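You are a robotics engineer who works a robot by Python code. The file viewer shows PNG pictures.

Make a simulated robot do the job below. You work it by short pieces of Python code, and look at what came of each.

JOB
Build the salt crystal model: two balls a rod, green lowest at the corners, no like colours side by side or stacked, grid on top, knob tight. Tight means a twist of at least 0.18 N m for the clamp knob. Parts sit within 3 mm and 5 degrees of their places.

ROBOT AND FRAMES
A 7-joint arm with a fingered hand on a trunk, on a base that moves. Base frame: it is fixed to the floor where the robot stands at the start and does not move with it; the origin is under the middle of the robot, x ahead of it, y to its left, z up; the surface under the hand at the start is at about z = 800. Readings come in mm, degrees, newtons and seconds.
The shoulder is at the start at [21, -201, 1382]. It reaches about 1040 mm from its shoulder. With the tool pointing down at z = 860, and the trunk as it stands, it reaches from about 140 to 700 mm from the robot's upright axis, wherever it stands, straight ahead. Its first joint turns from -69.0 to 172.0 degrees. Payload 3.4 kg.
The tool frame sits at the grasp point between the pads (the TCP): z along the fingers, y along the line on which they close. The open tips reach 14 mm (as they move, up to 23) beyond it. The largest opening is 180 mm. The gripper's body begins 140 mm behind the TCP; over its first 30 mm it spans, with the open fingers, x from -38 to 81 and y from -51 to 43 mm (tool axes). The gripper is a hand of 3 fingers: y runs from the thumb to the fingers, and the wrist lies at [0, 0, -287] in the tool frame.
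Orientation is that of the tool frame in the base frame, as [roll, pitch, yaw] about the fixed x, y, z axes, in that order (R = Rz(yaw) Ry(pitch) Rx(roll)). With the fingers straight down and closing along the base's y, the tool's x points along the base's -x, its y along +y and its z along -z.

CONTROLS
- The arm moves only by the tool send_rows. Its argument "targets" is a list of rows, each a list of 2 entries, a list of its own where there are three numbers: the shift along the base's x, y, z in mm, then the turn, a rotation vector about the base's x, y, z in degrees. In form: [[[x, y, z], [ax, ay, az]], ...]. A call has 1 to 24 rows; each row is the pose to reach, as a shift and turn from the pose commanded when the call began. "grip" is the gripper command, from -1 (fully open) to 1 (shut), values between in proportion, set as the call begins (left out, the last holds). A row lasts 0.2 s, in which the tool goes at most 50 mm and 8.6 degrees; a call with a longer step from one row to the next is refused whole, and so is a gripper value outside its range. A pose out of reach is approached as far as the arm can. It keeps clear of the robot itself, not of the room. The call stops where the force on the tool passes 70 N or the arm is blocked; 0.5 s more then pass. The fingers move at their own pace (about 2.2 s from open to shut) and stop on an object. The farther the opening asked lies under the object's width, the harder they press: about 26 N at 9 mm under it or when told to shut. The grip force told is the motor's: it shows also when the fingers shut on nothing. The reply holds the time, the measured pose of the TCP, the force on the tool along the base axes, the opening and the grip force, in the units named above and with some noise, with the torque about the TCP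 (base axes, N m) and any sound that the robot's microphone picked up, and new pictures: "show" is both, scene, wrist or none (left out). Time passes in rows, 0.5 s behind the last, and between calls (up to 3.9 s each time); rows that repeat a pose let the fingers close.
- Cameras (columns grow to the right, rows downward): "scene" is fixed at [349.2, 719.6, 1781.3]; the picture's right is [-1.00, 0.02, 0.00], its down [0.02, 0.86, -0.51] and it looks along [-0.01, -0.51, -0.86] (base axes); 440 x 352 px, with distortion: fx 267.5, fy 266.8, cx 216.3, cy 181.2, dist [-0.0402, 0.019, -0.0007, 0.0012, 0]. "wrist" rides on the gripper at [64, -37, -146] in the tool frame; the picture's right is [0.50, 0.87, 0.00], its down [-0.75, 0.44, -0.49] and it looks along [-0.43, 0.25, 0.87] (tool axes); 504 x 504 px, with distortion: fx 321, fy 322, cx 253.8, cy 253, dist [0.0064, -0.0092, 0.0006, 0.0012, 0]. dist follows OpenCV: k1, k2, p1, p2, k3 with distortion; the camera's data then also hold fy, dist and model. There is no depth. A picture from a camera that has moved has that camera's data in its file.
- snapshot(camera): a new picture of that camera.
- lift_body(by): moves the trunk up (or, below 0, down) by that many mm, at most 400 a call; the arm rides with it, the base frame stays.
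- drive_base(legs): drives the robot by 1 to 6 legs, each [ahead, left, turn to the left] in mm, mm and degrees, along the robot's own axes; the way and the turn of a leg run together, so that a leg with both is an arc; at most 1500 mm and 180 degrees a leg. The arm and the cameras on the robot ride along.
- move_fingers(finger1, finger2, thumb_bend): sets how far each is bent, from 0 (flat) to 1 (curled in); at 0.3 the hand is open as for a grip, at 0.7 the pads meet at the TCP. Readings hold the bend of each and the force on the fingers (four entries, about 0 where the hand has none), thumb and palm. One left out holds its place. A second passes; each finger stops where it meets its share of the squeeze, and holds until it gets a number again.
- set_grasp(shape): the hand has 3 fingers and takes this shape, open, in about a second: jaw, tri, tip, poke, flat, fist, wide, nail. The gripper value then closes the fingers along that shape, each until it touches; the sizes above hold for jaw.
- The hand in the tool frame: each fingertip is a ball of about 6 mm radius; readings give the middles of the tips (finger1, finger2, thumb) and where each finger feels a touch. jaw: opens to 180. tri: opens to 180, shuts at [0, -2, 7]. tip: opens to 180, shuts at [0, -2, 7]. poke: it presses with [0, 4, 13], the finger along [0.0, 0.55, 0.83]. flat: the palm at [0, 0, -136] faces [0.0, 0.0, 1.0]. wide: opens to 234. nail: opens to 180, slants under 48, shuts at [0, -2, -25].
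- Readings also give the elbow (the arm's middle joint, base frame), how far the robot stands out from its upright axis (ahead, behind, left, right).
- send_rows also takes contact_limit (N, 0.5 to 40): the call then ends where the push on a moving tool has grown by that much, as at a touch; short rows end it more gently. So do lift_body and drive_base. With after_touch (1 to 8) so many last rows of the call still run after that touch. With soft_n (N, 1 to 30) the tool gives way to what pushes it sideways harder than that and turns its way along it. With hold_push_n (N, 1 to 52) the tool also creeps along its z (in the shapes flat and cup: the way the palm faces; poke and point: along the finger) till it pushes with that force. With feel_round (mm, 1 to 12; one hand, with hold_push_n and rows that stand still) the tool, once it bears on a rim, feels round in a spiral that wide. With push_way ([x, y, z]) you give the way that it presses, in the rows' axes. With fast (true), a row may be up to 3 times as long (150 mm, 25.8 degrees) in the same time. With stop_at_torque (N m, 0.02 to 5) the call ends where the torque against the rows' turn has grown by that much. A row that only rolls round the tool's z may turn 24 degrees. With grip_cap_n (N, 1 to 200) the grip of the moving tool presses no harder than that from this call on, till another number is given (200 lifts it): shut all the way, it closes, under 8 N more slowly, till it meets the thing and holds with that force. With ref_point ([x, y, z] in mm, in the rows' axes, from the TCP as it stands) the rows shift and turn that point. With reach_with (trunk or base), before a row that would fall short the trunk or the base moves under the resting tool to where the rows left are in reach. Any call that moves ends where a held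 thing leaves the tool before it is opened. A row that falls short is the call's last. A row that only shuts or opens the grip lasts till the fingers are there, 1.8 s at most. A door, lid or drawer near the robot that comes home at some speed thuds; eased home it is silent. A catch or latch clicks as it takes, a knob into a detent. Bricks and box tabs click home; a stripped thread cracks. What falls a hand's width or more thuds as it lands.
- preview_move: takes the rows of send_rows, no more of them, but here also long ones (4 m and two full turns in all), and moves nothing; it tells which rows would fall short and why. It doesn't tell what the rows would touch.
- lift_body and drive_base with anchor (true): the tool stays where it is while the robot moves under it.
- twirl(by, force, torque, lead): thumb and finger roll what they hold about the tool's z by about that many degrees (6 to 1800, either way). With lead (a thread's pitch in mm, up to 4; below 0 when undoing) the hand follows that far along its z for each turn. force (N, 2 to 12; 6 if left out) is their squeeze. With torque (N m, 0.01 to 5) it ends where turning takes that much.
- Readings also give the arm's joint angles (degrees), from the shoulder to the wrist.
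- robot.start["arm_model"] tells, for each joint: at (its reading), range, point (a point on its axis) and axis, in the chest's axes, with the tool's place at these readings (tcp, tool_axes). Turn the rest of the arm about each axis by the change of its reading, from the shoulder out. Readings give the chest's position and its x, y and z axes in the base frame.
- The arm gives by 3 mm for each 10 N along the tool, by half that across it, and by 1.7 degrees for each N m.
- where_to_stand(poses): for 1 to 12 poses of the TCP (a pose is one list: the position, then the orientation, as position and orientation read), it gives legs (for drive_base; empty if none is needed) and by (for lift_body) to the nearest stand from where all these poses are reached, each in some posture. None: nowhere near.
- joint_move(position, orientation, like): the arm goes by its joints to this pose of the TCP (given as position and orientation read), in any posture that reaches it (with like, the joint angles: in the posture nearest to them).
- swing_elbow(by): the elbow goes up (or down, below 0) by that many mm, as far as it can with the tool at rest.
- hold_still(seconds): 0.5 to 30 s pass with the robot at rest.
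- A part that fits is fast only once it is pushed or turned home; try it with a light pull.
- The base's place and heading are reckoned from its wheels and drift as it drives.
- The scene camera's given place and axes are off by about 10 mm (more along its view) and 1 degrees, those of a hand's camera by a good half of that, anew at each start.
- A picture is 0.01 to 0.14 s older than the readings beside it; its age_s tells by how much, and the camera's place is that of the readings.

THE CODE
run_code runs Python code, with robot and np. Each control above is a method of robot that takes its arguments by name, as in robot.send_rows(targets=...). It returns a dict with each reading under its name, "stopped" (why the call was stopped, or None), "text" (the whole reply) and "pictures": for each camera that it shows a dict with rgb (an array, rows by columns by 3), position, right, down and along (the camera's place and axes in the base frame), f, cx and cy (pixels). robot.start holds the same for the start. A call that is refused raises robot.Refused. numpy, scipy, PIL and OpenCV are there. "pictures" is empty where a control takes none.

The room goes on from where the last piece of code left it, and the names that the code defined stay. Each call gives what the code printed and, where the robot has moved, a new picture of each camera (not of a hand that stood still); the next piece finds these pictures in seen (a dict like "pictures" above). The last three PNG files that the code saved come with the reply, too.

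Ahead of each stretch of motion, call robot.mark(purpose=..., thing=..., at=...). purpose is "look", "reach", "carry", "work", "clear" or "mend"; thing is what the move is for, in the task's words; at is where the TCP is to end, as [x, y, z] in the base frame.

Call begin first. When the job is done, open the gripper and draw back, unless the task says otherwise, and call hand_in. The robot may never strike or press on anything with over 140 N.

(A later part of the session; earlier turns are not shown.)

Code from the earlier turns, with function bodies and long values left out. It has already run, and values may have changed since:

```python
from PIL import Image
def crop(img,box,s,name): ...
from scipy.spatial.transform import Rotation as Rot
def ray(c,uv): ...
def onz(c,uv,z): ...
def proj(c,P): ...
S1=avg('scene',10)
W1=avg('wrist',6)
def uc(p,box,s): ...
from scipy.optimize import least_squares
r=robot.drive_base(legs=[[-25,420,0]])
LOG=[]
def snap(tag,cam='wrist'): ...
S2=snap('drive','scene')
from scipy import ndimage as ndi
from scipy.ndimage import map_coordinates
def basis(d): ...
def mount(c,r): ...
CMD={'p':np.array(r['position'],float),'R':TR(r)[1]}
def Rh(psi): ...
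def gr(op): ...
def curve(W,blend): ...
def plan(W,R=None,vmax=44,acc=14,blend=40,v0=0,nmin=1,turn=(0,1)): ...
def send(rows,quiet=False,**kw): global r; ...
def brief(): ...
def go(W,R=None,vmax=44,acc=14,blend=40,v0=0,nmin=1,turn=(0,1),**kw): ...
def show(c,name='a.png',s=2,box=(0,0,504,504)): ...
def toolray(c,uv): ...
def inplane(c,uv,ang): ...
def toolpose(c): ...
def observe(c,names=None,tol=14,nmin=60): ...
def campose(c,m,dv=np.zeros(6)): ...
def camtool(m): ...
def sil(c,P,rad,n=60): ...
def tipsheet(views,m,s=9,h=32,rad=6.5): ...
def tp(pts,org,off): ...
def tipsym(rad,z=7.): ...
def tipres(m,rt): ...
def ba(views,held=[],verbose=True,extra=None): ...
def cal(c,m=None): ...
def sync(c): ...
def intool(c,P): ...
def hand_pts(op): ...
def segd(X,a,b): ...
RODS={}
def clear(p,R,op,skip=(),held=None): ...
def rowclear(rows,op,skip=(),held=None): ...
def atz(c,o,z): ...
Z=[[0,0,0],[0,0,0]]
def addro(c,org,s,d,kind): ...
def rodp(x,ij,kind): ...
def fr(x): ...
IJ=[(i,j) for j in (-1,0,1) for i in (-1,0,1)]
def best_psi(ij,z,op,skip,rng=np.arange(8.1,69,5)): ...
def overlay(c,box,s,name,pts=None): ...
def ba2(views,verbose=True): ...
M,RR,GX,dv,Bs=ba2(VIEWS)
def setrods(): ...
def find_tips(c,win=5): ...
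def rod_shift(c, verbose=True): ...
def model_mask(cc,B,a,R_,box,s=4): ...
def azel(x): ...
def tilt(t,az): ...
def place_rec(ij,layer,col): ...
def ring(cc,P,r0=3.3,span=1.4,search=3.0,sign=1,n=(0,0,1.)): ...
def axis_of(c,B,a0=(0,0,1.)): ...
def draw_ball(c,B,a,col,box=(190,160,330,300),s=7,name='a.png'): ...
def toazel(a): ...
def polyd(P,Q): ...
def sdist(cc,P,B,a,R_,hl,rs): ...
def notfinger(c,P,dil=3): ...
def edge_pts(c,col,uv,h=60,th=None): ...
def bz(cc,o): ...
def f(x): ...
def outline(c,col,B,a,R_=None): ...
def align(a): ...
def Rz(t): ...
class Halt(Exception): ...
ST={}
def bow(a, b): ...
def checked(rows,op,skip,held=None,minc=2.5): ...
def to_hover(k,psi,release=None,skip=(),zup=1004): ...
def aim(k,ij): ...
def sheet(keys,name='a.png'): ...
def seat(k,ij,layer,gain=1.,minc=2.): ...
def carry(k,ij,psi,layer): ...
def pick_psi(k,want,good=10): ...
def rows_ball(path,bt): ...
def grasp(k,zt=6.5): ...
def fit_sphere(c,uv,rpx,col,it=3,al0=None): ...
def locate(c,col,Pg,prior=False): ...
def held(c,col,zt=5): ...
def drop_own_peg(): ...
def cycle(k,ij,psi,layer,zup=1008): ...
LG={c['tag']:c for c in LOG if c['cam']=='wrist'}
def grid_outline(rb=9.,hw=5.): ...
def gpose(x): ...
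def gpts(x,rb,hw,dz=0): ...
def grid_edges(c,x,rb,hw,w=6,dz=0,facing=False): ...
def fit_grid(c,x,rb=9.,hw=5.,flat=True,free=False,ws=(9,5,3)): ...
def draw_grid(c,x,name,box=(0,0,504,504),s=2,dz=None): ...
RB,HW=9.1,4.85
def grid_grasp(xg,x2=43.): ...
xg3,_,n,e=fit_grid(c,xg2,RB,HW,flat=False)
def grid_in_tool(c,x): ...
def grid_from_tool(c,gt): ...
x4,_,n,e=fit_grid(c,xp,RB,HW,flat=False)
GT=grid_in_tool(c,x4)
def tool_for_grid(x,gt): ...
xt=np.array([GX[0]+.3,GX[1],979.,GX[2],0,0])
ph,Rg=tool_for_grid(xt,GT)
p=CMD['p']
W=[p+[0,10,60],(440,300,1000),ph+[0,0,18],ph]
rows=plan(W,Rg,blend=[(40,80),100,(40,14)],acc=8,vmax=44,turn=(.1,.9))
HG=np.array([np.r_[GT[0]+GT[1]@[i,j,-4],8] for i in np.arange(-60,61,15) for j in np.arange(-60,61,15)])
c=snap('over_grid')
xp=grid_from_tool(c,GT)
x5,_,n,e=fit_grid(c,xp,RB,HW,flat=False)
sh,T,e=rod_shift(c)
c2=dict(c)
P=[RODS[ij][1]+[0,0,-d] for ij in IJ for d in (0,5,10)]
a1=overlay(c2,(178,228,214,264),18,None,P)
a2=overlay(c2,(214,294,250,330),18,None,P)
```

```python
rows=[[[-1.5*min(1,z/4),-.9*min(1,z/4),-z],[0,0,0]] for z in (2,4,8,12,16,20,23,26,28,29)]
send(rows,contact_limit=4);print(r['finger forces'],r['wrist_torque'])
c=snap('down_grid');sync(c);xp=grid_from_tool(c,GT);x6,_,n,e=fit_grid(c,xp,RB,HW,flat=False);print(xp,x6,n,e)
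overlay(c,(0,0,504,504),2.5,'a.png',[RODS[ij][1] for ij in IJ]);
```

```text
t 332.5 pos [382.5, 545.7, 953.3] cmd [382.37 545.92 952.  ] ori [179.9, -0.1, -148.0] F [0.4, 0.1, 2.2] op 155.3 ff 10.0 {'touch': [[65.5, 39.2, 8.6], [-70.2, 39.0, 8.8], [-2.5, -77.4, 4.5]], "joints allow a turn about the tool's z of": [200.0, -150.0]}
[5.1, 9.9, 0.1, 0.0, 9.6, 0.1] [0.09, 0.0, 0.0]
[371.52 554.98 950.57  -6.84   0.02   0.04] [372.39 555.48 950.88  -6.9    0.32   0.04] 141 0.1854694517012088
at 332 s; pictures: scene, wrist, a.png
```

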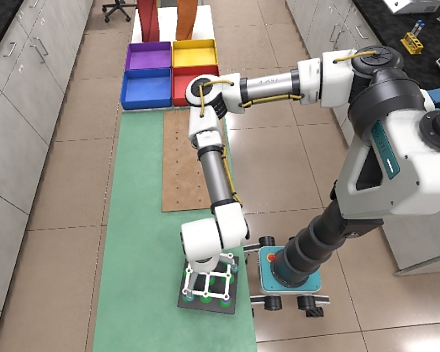

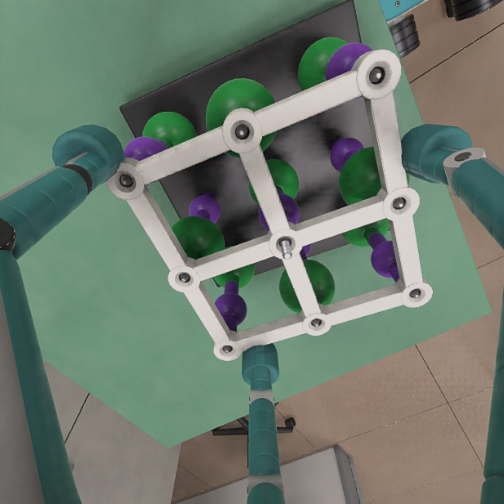

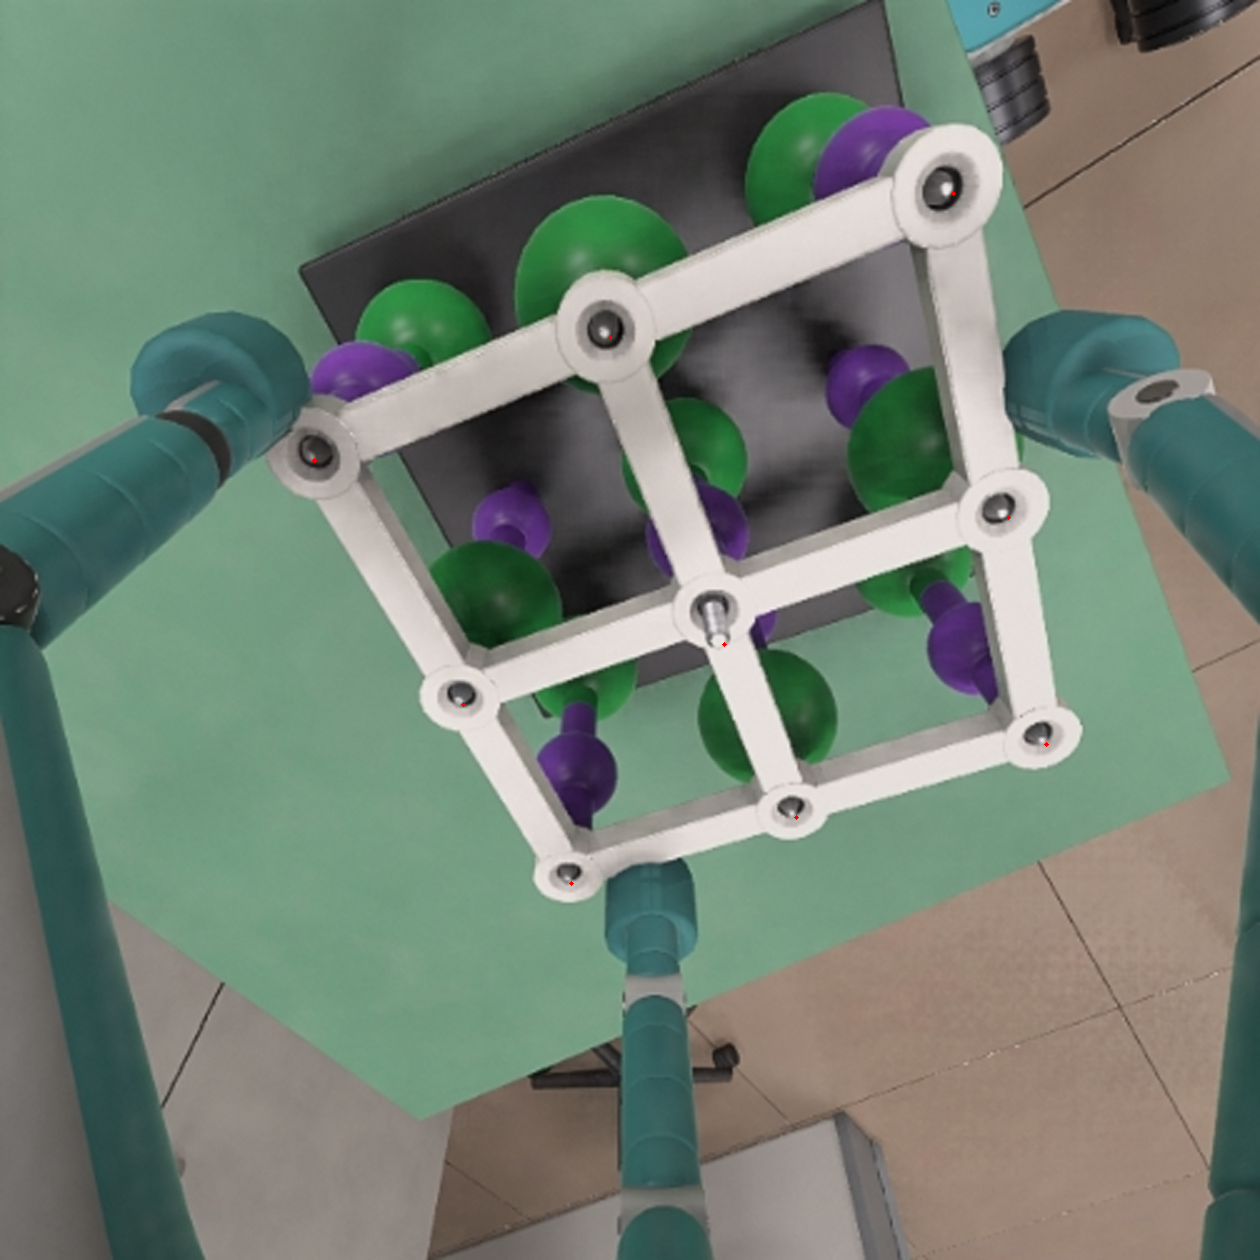

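```python
def disc_edges(cc,P,rad,w=4,sign=-1,n=(0,0,1.)):
    g=cc['rgb'].astype(float)[...,2];e1,e2=basis(np.array(n,float));ph=np.linspace(0,2*np.pi,72,endpoint=False);U=np.cos(ph)[:,None]*e1+np.sin(ph)[:,None]*e2
    t=np.linspace(rad-w,rad+w,41);out=[];img=cc['rgb'].astype(float)
    for u in U:
        q=proj(cc,P+t[:,None]*u)
        if q.min()<1 or q.max()>502: continue
        C=img[q[:,1].round().astype(int),q[:,0].round().astype(int)]
        if ((C[:,1]>C[:,0]*1.25)&(C[:,2]>C[:,0]*1.2)).sum()>3: continue
        s=map_coordinates(g,[q[:,1],q[:,0]],order=1);D=sign*ndi.gaussian_filter1d(s,1.5,order=1,mode='nearest');j=D.argmax()
        if j<3 or j>37 or D[j]<.5: continue
        ww=np.clip(D[j-3:j+4]-.4*D[j],0,None);out.append(proj(cc,P+u*(ww*t[j-3:j+4]).sum()/ww.sum())[0])
    return np.array(out)
def tri(obs):
    A=np.zeros((3,3));b=np.zeros(3)
    for cc,uv in obs:
        d=ray(cc,[uv])[0];Pm=np.eye(3)-np.outer(d,d);A+=Pm;b+=Pm@cc['position']
    return np.linalg.solve(A,b)
KN=tri([(cal(LG['hov_g9']),uc([(337,362)],(70,120),8)[0]),(cal(LG['at_g9']),uc([(1098-760,428)],(20,135),8)[0]),(cal(W1),uc([(333,292)],(400,130),10)[0])]);print(KN)
rad=14.;vs=[cal(LG[k]) for k in('hov_g9','at_g9','hov_g6')]
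for w in (3,2,1.5):
    E=[disc_edges(cc,KN,rad,w) for cc in vs]
    s=least_squares(lambda x:np.concatenate([np.linalg.norm(onz(cc,e,x[2])[:,:2]-x[:2],axis=1)-x[3] for cc,e in zip(vs,E)]),np.r_[KN,rad],loss='cauchy',f_scale=.3);KN=s.x[:3];rad=s.x[3];print(s.x,[len(e) for e in E],np.median(np.abs(s.fun)))
def circ(P,rad,n=40): ph=np.linspace(0,2*np.pi,n,endpoint=False);return P+rad*np.c_[np.cos(ph),np.sin(ph),0*ph]
P=np.vstack([circ(KN,rad),circ(KN-[0,0,1],16),circ(KN-[0,0,13],16)])
Image.fromarray(np.hstack([overlay(LG['hov_g9'],(70,120,165,205),8,None,P),overlay(LG['at_g9'],(20,135,115,220),8,None,P)])).save('b.png')
Sx=[robot.snapshot(camera='scene')['pictures']['scene']['rgb'].astype(float) for i in range(1)]
Image.fromarray(np.hstack([crop(S1['rgb'],(196,106,220,130),24,'c.png'),crop(S2['rgb'],(196,106,220,130),24,'c.png')])).save('c.png')
for c_ in LOG:
    if c_['cam']=='wrist':
        cc=cal(c_);v=KN-cc['position'];u=proj(cc,KN)[0]
        if v@cc['along']>0 and u.min()>0 and u.max()<504: print(c_['tag'],u,'off vertical %.0f'%np.degrees(np.arctan2(np.hypot(*v[:2]),-v[2])))
```

```text
[ 388.2  -186.98  833.2 ]
[ 388.75 -185.99  834.24   14.28] [72, 69, 22] 0.3347216326381268
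[ 388.49 -185.6   835.29   14.3 ] [72, 70, 27] 0.4417552730428511
[ 388.49 -185.56  835.68   14.15] [71, 71, 28] 0.3352587490768233
in1 [262.35 262.92] off vertical 48
hov_g9 [111.9  166.33] off vertical 27
at_g9 [ 61.48 187.7 ] off vertical 35
grip_g9 [ 61.47 189.  ] off vertical 35
hov_grid [479.46 155.24] off vertical 37
at 332 s; pictures: b.png, c.png
```

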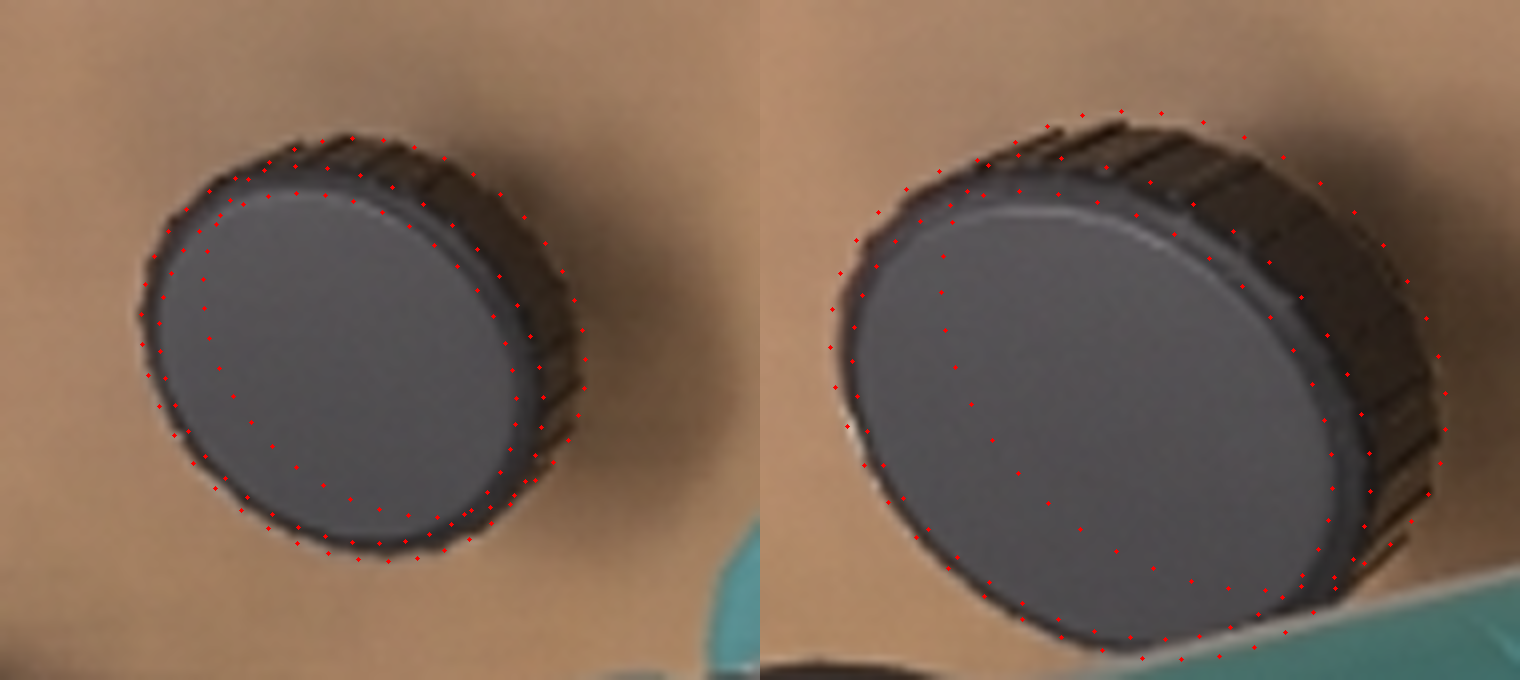

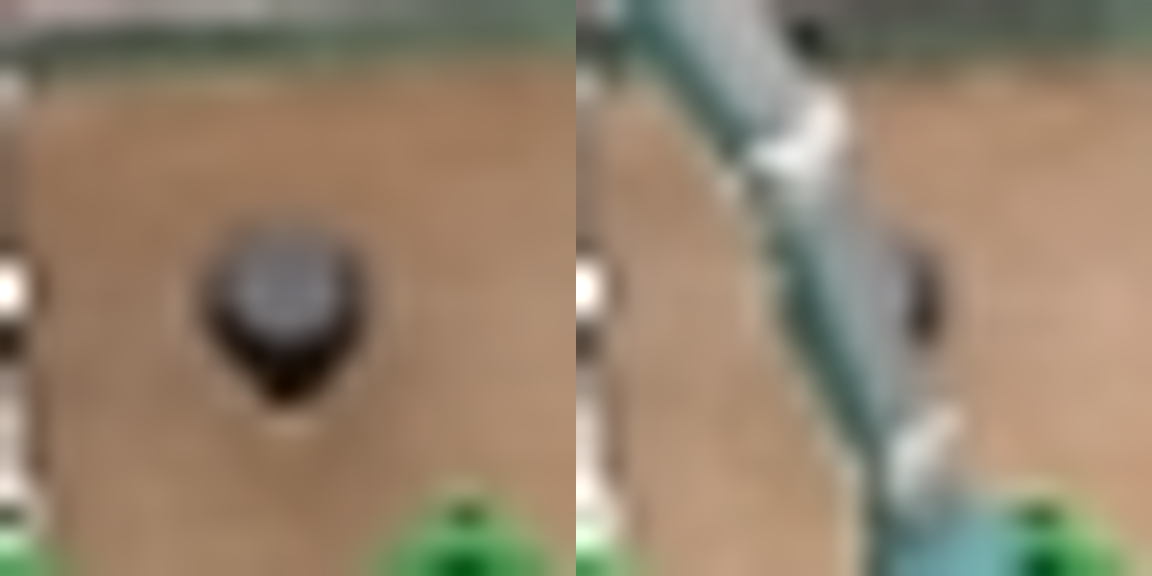

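```python
robot.mark(purpose="clear",thing="the grid",at=list(CMD['p']+[0,0,45]))
r=robot.set_grasp(shape='tip');brief();print(r['fingertips'],r['shape'])
if r['opening']<170: raise Halt('not open')
go([CMD['p']+[0,0,48]],acc=10)
c=snap('grid_done');ST['gd']=c;sync(c);x7,_,n,e=fit_grid(c,x6,RB,HW,flat=False);print(x7,n,e)
hov=KN+[0,0,45];psk=32.
rows=plan([CMD['p']+[2,-150,3],hov+[0,25,50],hov],Rh(psk),blend=[80,(70,32)],acc=11);print(len(rows),checked(rows,52,[]),rowclear(rows[:6],170))
robot.mark(purpose="reach",thing="the clamp knob",at=list(KN))
send(rows,grip=gr(52));print(r['fingertips'])
c=snap('hov_knob');sync(c);show(ST['gd'],'a.png');overlay(c,(190,130,330,300),6,'b.png',circ(KN,rad));
```

```text
t 333.4 pos [382.8, 546.0, 951.5] cmd [382.03 544.97 953.55] ori [-179.9, -0.2, -148.0] F [-0.3, 0.8, 0.9] op 179.8 ff 0.0 {}
[[83.7, 48.7, 8.3], [-83.4, 47.6, 7.9], [0.2, -96.3, 7.5]] tip
t 335.3 pos [383.0, 546.9, 1001.6] cmd [ 382.03  544.97 1001.55] ori [-179.9, 0.0, -148.1] F [0.0, 0.5, 0.6] op 179.9 ff 0.0 {"joints allow a turn about the tool's z of": [200.0, -150.0]}
[372.83 555.55 952.23  -7.13   0.21   0.1 ] 158 0.144565682552409
22 (30.4, (0, 0)) (32.8, (1, -1))
t 341.0 pos [387.1, -185.0, 880.6] cmd [ 388.49 -185.56  880.68] ori [-179.9, -0.1, -147.9] F [0.3, -0.3, 0.9] op 50.7 ff 0.0 {"joints allow a turn about the tool's z of": [280.0, -60.0]}
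[[27.8, 16.1, 7.1], [-27.9, 16.1, 7.3], [-0.3, -32.4, 7.6]]
at 341 s; pictures: scene, wrist, a.png, b.png
```

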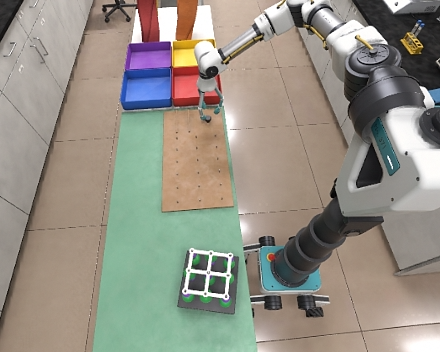

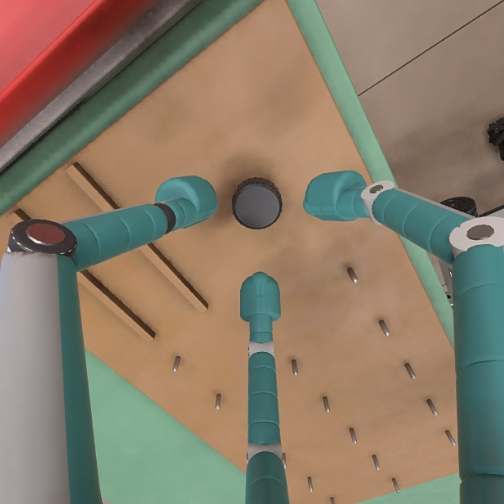

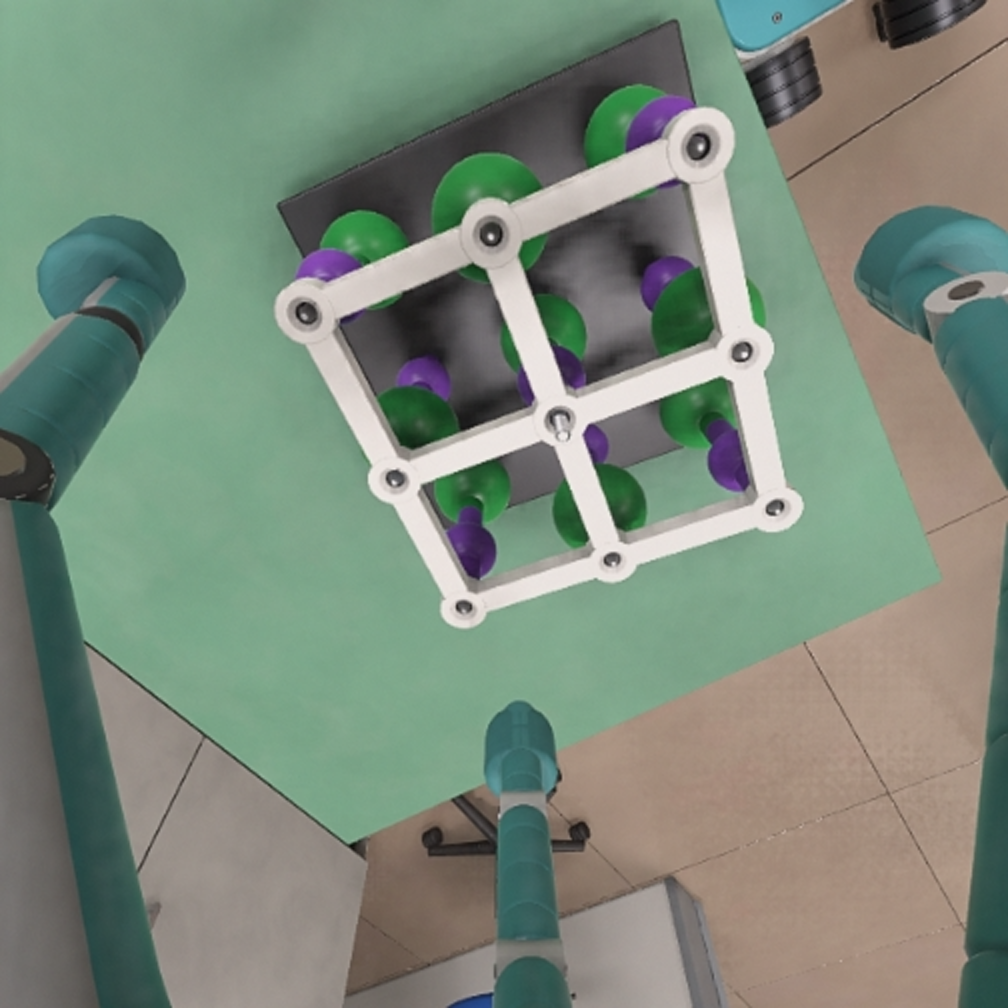

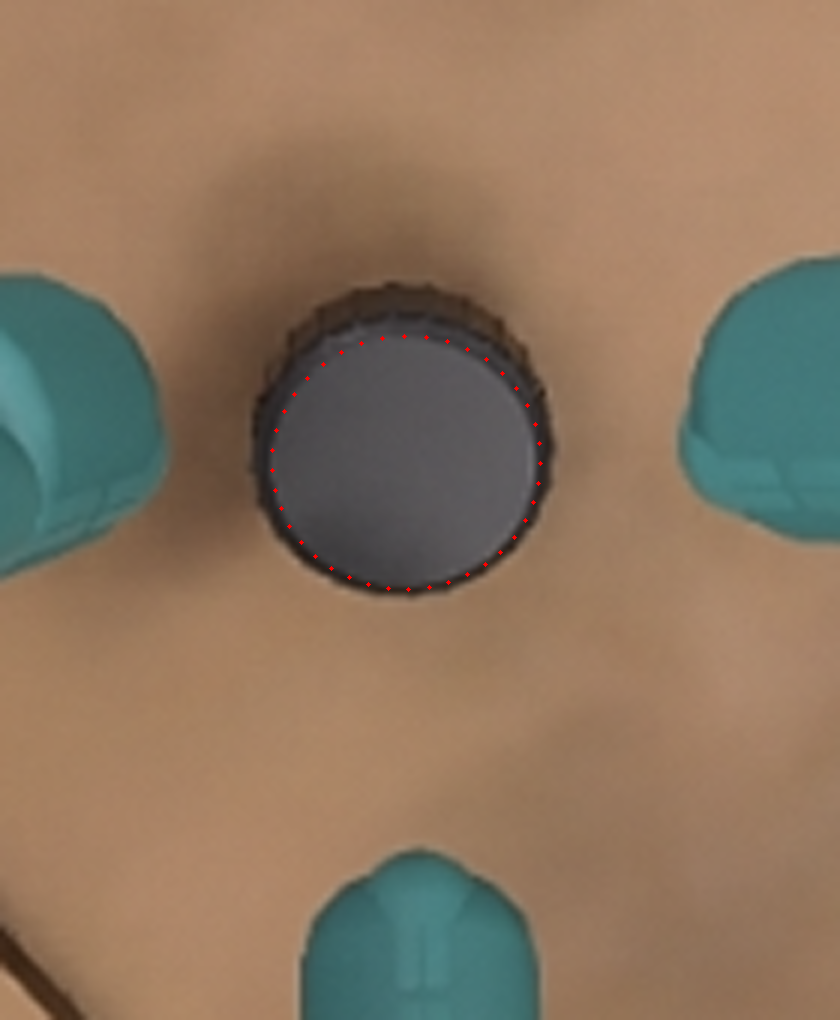

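```python
HK=c
def fit_disc(c,P,rad,free=False,n=(0,0,1.),ws=(2.,1.3,1.2)):
    cc=cal(c);P=np.array(P,float);n=np.array(n,float);e1,e2=basis(n)
    for w in ws:
        E=disc_edges(cc,P,rad,w,n=n);D=ray(cc,E)
        def f(x):
            Q=P+x[0]*e1+x[1]*e2+x[2]*n;t=((Q-cc['position'])@n)/(D@n);X=cc['position']+D*t[:,None]
            return np.r_[np.linalg.norm(X-Q,axis=1)-rad-x[3],x[2]*(.02 if free else 30),x[3]*(30 if free else .02)]
        s=least_squares(f,np.zeros(4),loss='cauchy',f_scale=.15);P=P+s.x[0]*e1+s.x[1]*e2+s.x[2]*n;rad=rad+s.x[3]
    return P,rad,len(E),float(np.median(np.abs(s.fun[:-2])))
for z in (831,833,835,837):
    print(z,[(f[0][:2].round(1).tolist(),round(float(f[1]),2)) for f in [fit_disc(cx,np.r_[onz(cal(cx),proj(cal(cx),KN),z)[0]],rad*(cal(cx)['position'][2]-z)/(cal(cx)['position'][2]-KN[2])) for cx in (LG['hov_g9'],LG['at_g9'],LG['grip_g9'],LG['hov_g6'],HK)]])
```

```text
831 [([390.4, -186.8], 14.34), ([391.9, -186.8], 14.4), ([392.7, -187.7], 14.52), ([388.1, -184.5], 13.97), ([389.6, -184.1], 14.27)]
833 [([389.5, -186.4], 14.21), ([390.6, -186.2], 14.22), ([391.4, -187.1], 14.34), ([388.5, -184.3], 13.83), ([389.3, -184.8], 14.13)]
835 [([388.6, -186.0], 14.08), ([389.4, -185.5], 14.04), ([390.2, -186.5], 14.15), ([388.9, -184.0], 13.69), ([388.9, -185.5], 13.98)]
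837 [([387.6, -185.6], 13.94), ([388.1, -184.9], 13.86), ([388.9, -185.9], 13.97), ([389.2, -183.8], 13.56), ([388.6, -186.2], 13.84)]
at 341 s; pictures: none, as the robot has not moved
```

```python
KN=np.array([388.75,-185.85,836.]);RK=13.92
tgt=KN+[0,0,.3]
rows=plan([tgt+[0,0,24],tgt],Rh(psk),acc=5,vmax=14,blend=12);send(rows)
c=snap('at_knob');AK=c;sync(c)
P,rr,n,e=fit_disc(c,KN,RK,free=True);print(P,rr,n,e,intool(c,P))
P2,rr,n,e=fit_disc(c,KN,RK);print(P2,rr,n,e,intool(c,P2))
print(tri([(cal(HK),proj(cal(HK),fit_disc(HK,KN,RK)[0])[0]),(cal(c),proj(cal(c),P2)[0])]))
overlay(c,(200,180,320,290),8,'a.png',np.vstack([circ(P,RK),circ(P-[0,0,1],15.7),circ(P-[0,0,13],15.7)]));
```

```text
t 342.5 pos [390.8, -185.3, 836.9] cmd [ 388.75 -185.85  836.3 ] ori [-179.9, -0.1, -148.0] F [-0.5, 0.5, 0.2] op 50.7 ff 0.1 {"joints allow a turn about the tool's z of": [280.0, -60.0]}
[ 387.39 -185.39  836.34] 13.91990561137004 72 0.059444641715042934 [0.32 0.33 0.83]
[ 387.46 -185.24  836.  ] 13.949873200484097 72 0.05967449034636866 [0.17 0.42 1.16]
[ 387.84 -186.11  837.36]
at 342 s; pictures: scene, wrist, a.png
```

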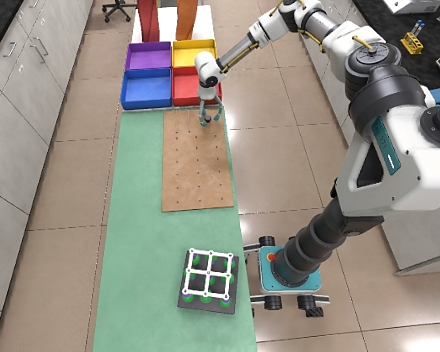

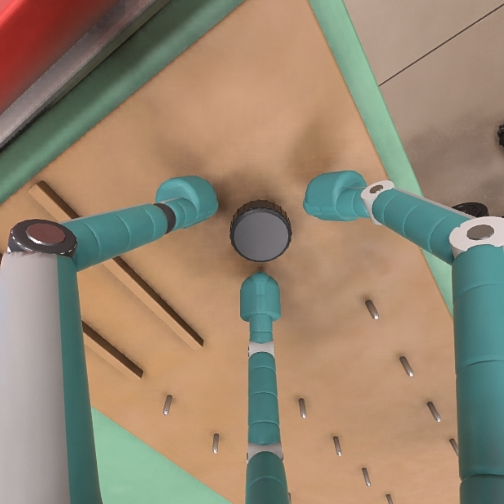

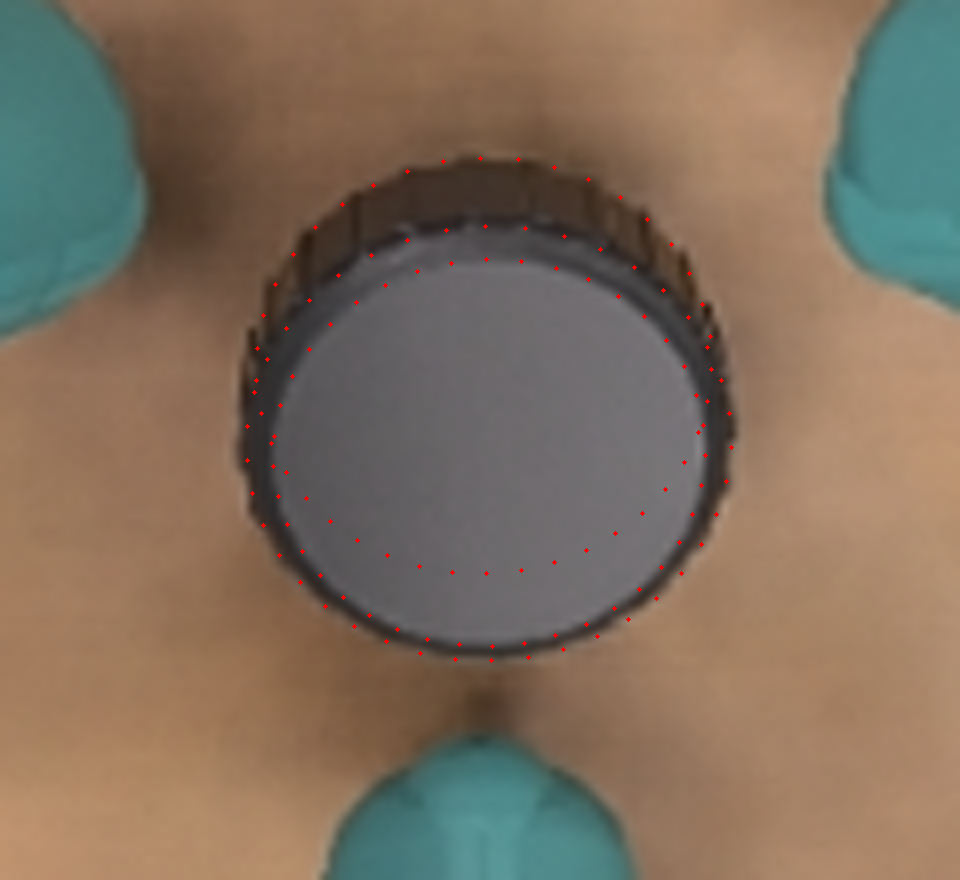

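```python
kt0=intool(c,P)
send([Z],grip=gr(26),grip_cap_n=8);print(r['finger forces'],r['fingertips'])
c=snap('grip_knob');GK=c;sync(c)
def fit_disc6(c,P,rad,n):
    cc=cal(c);P=np.array(P,float);n=np.array(n,float)
    for w in (2.,1.3,1.2,1.2):
        E=disc_edges(cc,P,rad,w,n=n);D=ray(cc,E);e1,e2=basis(n)
        def un(x): m=n+x[3]*e1+x[4]*e2;return P+x[:3],m/np.linalg.norm(m)
        def f(x):
            Q,m=un(x);t=((Q-cc['position'])@m)/(D@m);X=cc['position']+D*t[:,None]
            return np.r_[np.linalg.norm(X-Q,axis=1)-rad,x[3:]*.3]
        s=least_squares(f,np.zeros(5),loss='cauchy',f_scale=.15);P,n=un(s.x)
    return P,n,len(E),float(np.median(np.abs(s.fun[:-2])))
for cx in (AK,GK):
    p,R=toolpose(cx);Q,n_,k_,e=fit_disc6(cx,p+R@kt0,RK,[0,0,1.]);print(intool(cx,Q),(R.T@n_)[:2]*57.3,k_,e)
P,rr,n,e=fit_disc(c,CMD['p']+CMD['R']@kt0,RK,free=True);print(intool(c,P),n,e)
overlay(c,(200,180,320,290),8,'a.png',np.vstack([circ(P,RK),circ(P-[0,0,13],15.7)]));
```

```text
t 343.9 pos [390.7, -185.2, 836.8] cmd [ 387.83 -185.5   837.16] ori [-179.9, -0.1, -148.0] F [-0.3, 0.1, 0.4] op 29.1 ff 6.9 {'mean force': [0.16, -0.08, -0.11], 'touch': [[13.5, 9.1, 6.2], [-12.4, 8.7, 7.6], [0.1, -14.7, 7.3]], "joints allow a turn about the tool's z of": [280.0, -60.0]}
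[4.9, 4.9, 0.1, 0.0, 5.0, 0.0] [[18.3, 10.3, 6.9], [-17.2, 10.9, 7.7], [-0.4, -19.1, 6.7]]
[0.6  0.14 0.09] [-0.93  0.77] 72 0.059689912999443706
[ 1.04  0.63 -1.19] [-0.91  1.73] 63 0.06244711638491296
[0.51 0.91 0.04] 63 0.08253266627356463
at 344 s; pictures: scene, wrist, a.png
```

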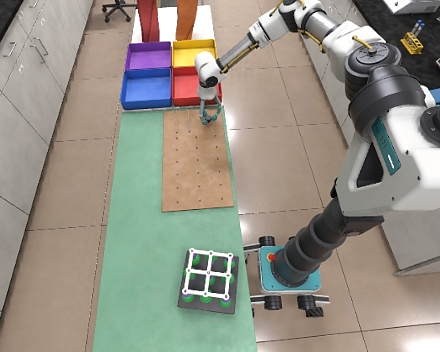

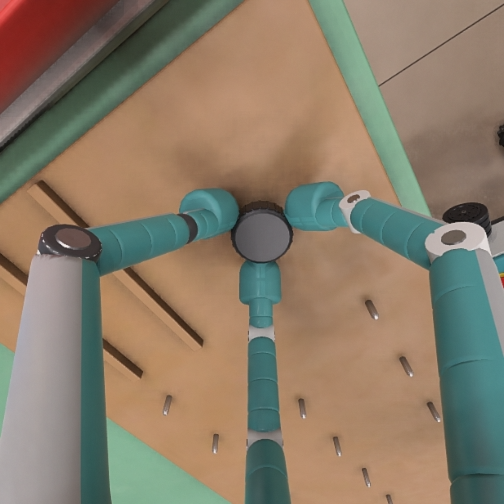

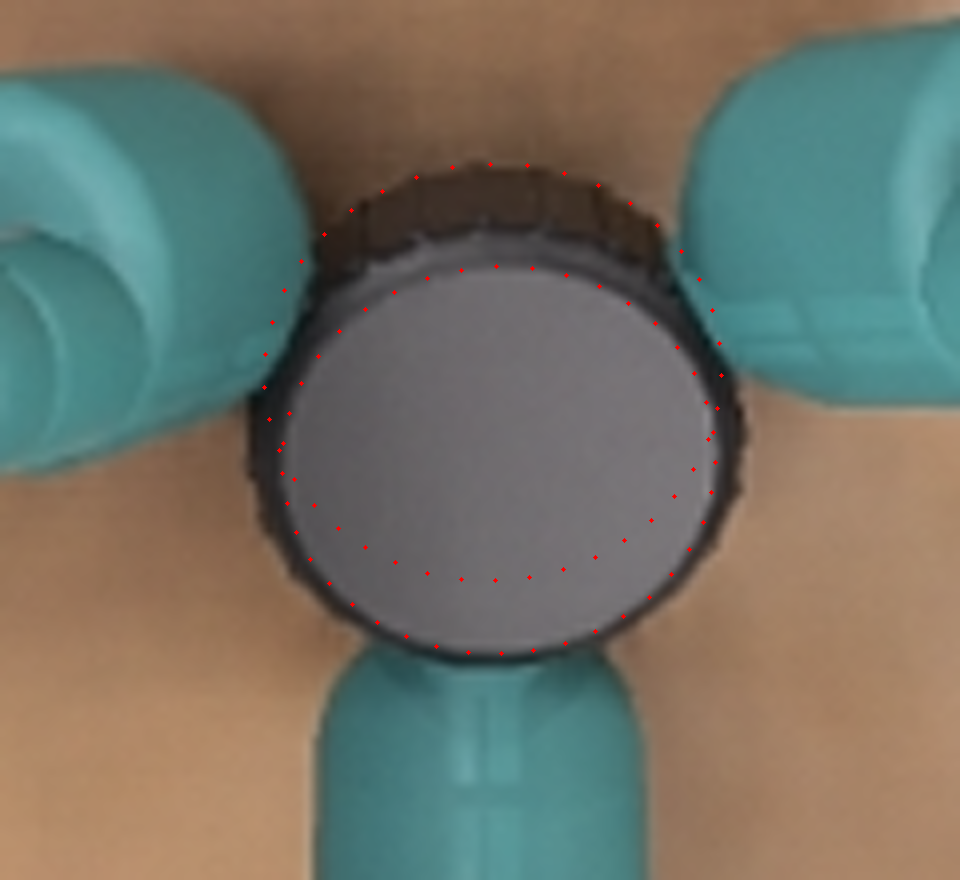

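```python
kt=intool(GK,P);stud=RODS[(0,0)][1]+[.4,-.3,0]
R=Rh(psk);hov=stud+[0,0,29+9]-R@kt;p=CMD['p']
W=[np.r_[p[:2],925],(392,330,1012),np.r_[hov[:2],1012],hov]
rows=plan(W,R,blend=[(45,80),90,(30,9)],acc=10);print(len(rows),checked(rows,30,[],np.array([[0,0,7,16],[0,0,23,6.5]])))
robot.mark(purpose="carry",thing="the clamp knob onto the centre rod",at=list(stud+[0,0,24]))
send(rows);print(r['finger forces'])
c=snap('over_knob');OK_=c;sync(c)
P,rr,n,e=fit_disc(c,CMD['p']+CMD['R']@kt,RK,free=True);print(P,intool(c,P),n,e)
Q,n_,k_,e=fit_disc6(c,P,RK,[0,0,1.]);print(Q,n_[:2]*57.3)
xg8,_,n,e=fit_grid(c,x7,RB,HW,flat=False);print(xg8,n,e)
sh,T,e=rod_shift(c)
overlay(c,(0,0,504,504),2.5,'a.png',np.vstack([gpts(xg8,RB,HW)[0],circ(P,RK),[RODS[ij][1] for ij in IJ]]));
```

```text
23 (6.1, (0, 0))
t 349.3 pos [374.1, 556.3, 1003.5] cmd [ 373.31  555.71 1001.97] ori [179.8, 0.2, -148.0] F [-1.1, -0.2, -0.2] op 29.2 ff 8.1 {'touch': [[14.1, 9.3, 6.4], [-13.5, 9.2, 6.1], [0.4, -13.2, 6.1]], "joints allow a turn about the tool's z of": [200.0, -150.0]}
[7.4, 7.2, 0.0, 0.1, 6.2, 0.0]
[ 372.45  556.63 1002.75] [ 0.29  1.57 -0.07] 59 0.11330073771310827
[ 372.24  556.24 1003.58] [-0.91  1.61]
[371.86 555.78 950.89  -7.09   0.15  -0.1 ] 110 0.15062906275692406
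rod shift [-0.01 -0.55 -0.15] {(-1, -1): 0.1, (0, -1): 0.2}
at 349 s; pictures: scene, wrist, a.png
```

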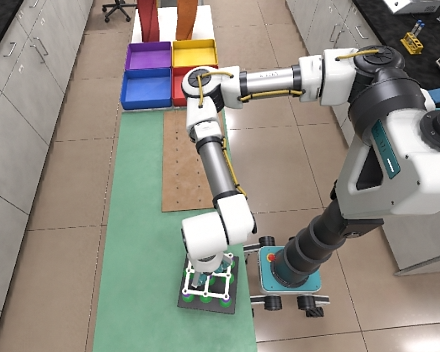

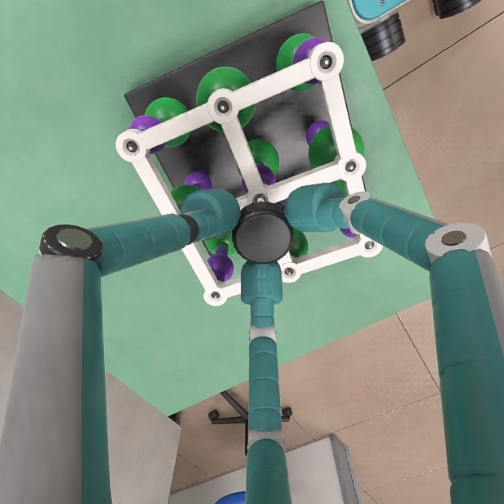

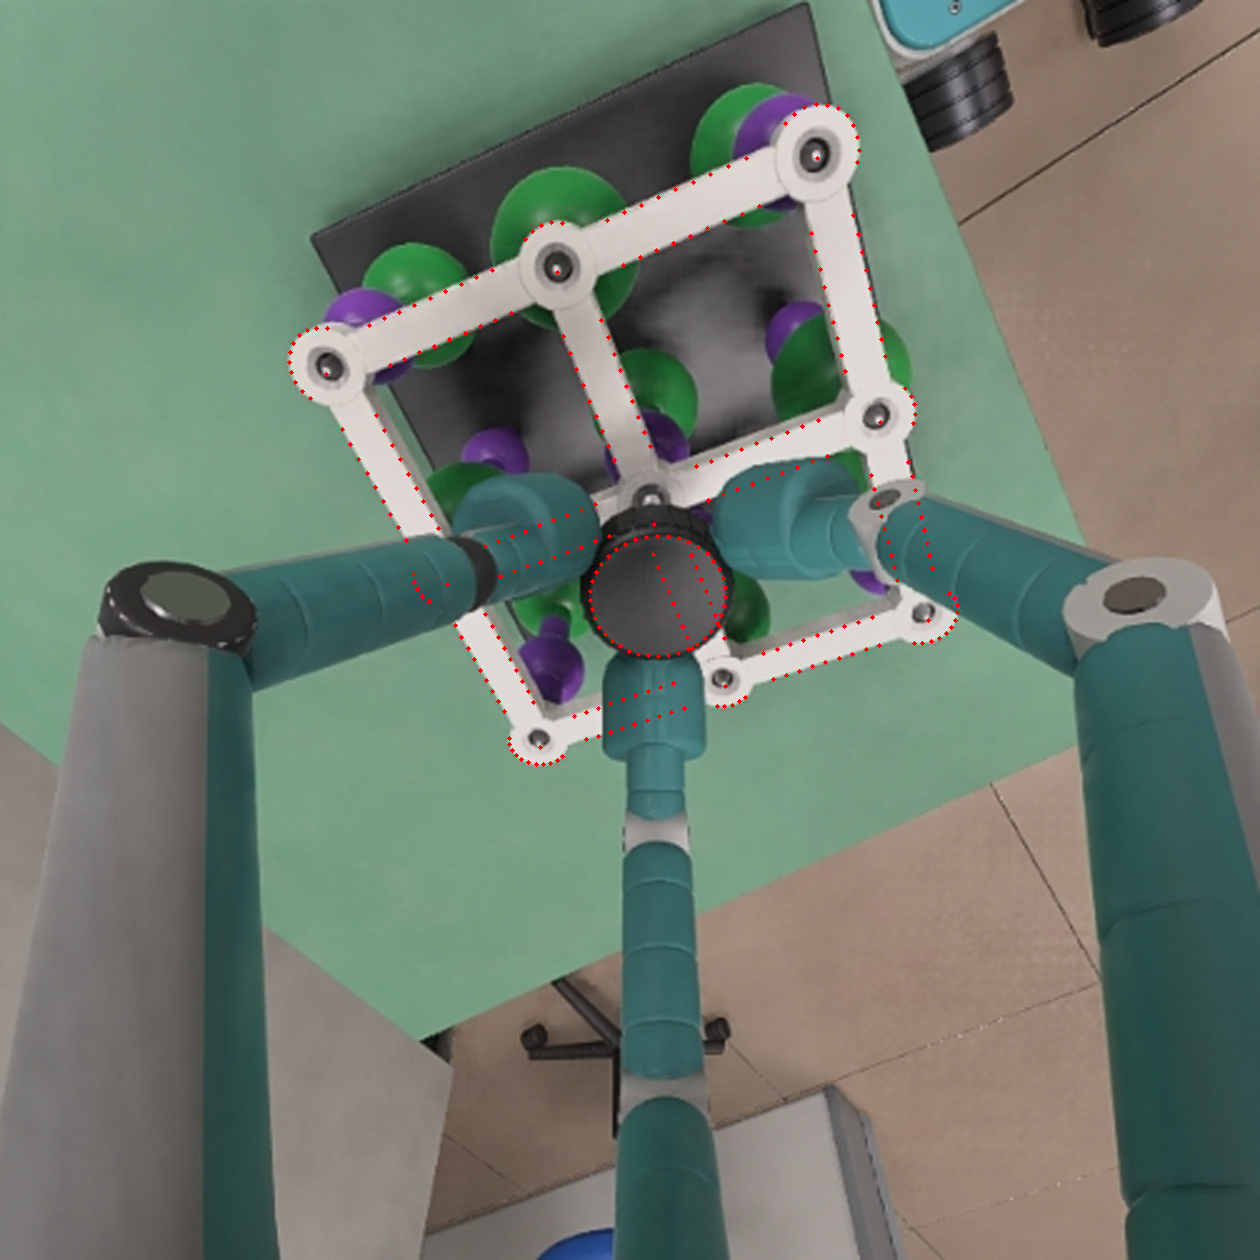

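```python
z0=CMD['p'][2]
rows=[[[-.8*min(1,z/4),-.4*min(1,z/4),-z],[0,0,0]] for z in (2,5,8,10,12,14,16,18,20,22,24)]
send(rows,contact_limit=3)
c=snap('on_knob');sync(c)
def knob_state(c):
    p,R=toolpose(c);P,rr,n,e=fit_disc(c,p+R@ST.get('kt',kt),RK,free=True,ws=(3,2,1.3,1.2));Q,n_,k_,e2=fit_disc6(c,P,RK,[0,0,1.]);x,_,m,e3=fit_grid(c,xg8,RB,HW,flat=False,ws=(5,3))
    ST['kt']=intool(c,P);print('knob top - grid top',P-x[:3],'(6dof',Q-x[:3],') tilt',n_[:2]*57.3,'in tool',ST['kt'],n,'%.2f'%e,'grid',x,m)
    overlay(c,(120,100,400,340),4,'a.png',np.vstack([circ(P,RK)]));return P,x
knob_state(c);
```

```text
STOPPED t: 352.0
position: [374.0, 554.6, 981.5]
orientation: [179.7, 0.1, -148.1]
contact_force: [-0.1, 0.7, -0.1]
wrist_torque: [-0.05, 0.02, 0.02]
opening: 29.6
finger_force: 8.3
shape: tip
bend: [0.64, 0.64, 0.64]
finger forces: [7.8, 7.6, 0.1, 0.0, 5.8, 0.0]
fingertips: [[16.8, 11.0, 5.7], [-17.1, 10.6, 6.6], [0.0, -18.1, 7.2]]
touch: [[13.1, 10.1, 5.8], [-14.1, 8.8, 6.9], [-0.4, -14.4, 7.2]]
joint angles: [78.3, 9.6, -97.9, 113.8, 75.1, -85.6, -16.3]
elbow: [372.0, 189.5, 1308.3]
joints allow a turn about the tool's z of: [200.0, -150.0]
trunk travel left (down, up): [-494.0, 48.0]
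robot x, y, heading: [-25.1, 422.5, 0.4]
stands out: [472.0, 262.0, 260.0, 304.0]
chest position: [-19.1, 419.7, 1388.2]
chest axes: [[1.0, 0.0021, -0.0041], [-0.0021, 1.0, 0.0019], [0.0041, -0.0019, 1.0]]
stopped in row 11: the force on the tool changed by as much as was asked; the commanded pose now lies on the row's line, as far along as the tool got
t 352.0 pos [374.0, 554.6, 981.5] cmd [374.  554.6 981.5] ori [179.7, 0.1, -148.1] F [-0.1, 0.7, -0.1] op 29.6 ff 8.3 {'touch': [[13.1, 10.1, 5.8], [-14.1, 8.8, 6.9], [-0.4, -14.4, 7.2]], "joints allow a turn about the tool's z of": [200.0, -150.0], 'stopped in row 11': "the force on the tool changed by as much as was asked; the commanded pose now lies on the row's line, as far along as the tool got"}
knob top - grid top [ 0.04  0.15 31.76] (6dof [-0.07 -0.05 32.19] ) tilt [-0.3   1.07] in tool [ 0.27  1.51 -0.39] 56 0.07 grid [372.07 556.26 950.91  -7.15   0.14  -0.06] 108
at 352 s; pictures: scene, wrist, a.png
```

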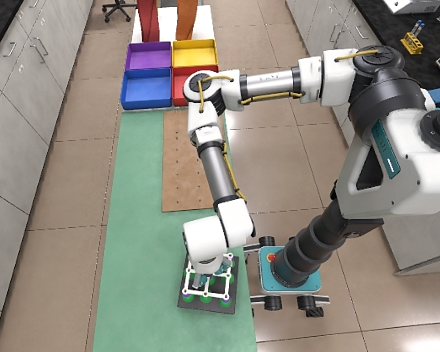

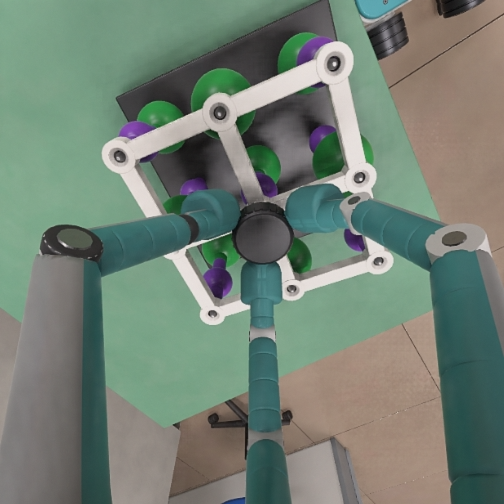

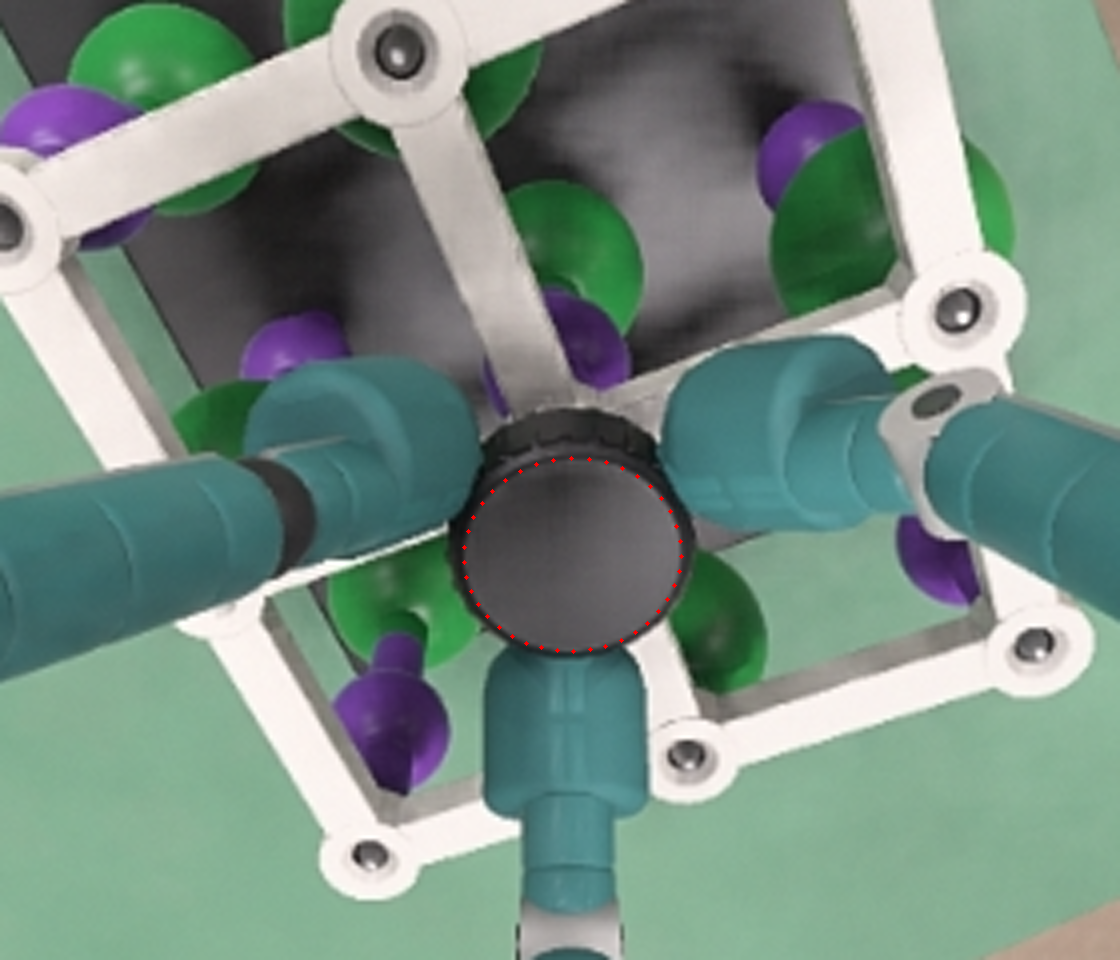

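```python
robot.mark(purpose="work",thing="the clamp knob",at=[372,556,979])
d=CMD['R']@np.r_[ST['kt'][:2]*.9,0]+[0,0,-.8]
send([[d.tolist(),[0,0,0]]]);print(r['finger forces'])
r=robot.twirl(by=720,lead=0.8,torque=0.24,force=6);print(r['text'])
c=snap('tw1');sync(c);ST['kt']=np.array([0,0,0.5]);knob_state(c);
```

```text
t 352.5 pos [373.7, 554.6, 981.3] cmd [372.21 556.3  981.47] ori [179.8, 0.1, -148.1] F [1.1, -0.2, 0.9] op 29.4 ff 8.5 {'touch': [[13.8, 9.0, 5.5], [-14.4, 8.7, 7.0], [0.8, -14.0, 6.9]], "joints allow a turn about the tool's z of": [200.0, -150.0]}
[7.6, 7.8, 0.0, 0.1, 6.1, 0.1]
t: 393.2
position: [373.2, 556.2, 980.9]
orientation: [-179.5, -0.6, 31.8]
contact_force: [0.1, 0.2, 0.6]
mean force: [-0.34, -0.01, -0.24]
wrist_torque: [0.02, -0.03, -0.02]
opening: 40.7
finger_force: 0.0
shape: tip
bend: [0.61, 0.61, 0.61]
finger forces: [0.1, 0.1, 0.1, 0.0, 0.0, 0.1]
fingertips: [[23.0, 13.0, 7.1], [-23.0, 13.0, 8.0], [-0.4, -26.5, 7.1]]
joint angles: [47.0, 4.1, -70.9, 112.1, 51.3, -115.2, 149.4]
elbow: [287.0, 223.9, 1133.3]
trunk travel left (down, up): [-494.0, 48.0]
robot x, y, heading: [-25.0, 422.5, 0.4]
stands out: [471.0, 262.0, 260.0, 277.0]
chest position: [-19.3, 420.2, 1387.7]
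chest axes: [[1.0, 0.0021, -0.0039], [-0.0021, 1.0, 0.0016], [0.0039, -0.0016, 1.0]]
fingers rolled: 720.0
strokes: 5
knob top - grid top [ 0.6   1.02 31.52] (6dof [ 0.48  0.84 31.05] ) tilt [-1.25  1.48] in tool [ 0.55 -0.62 -2.27] 68 0.11 grid [372.27 555.88 952.16  -7.04   0.08  -0.01] 116
at 393 s; pictures: scene, wrist, a.png
```

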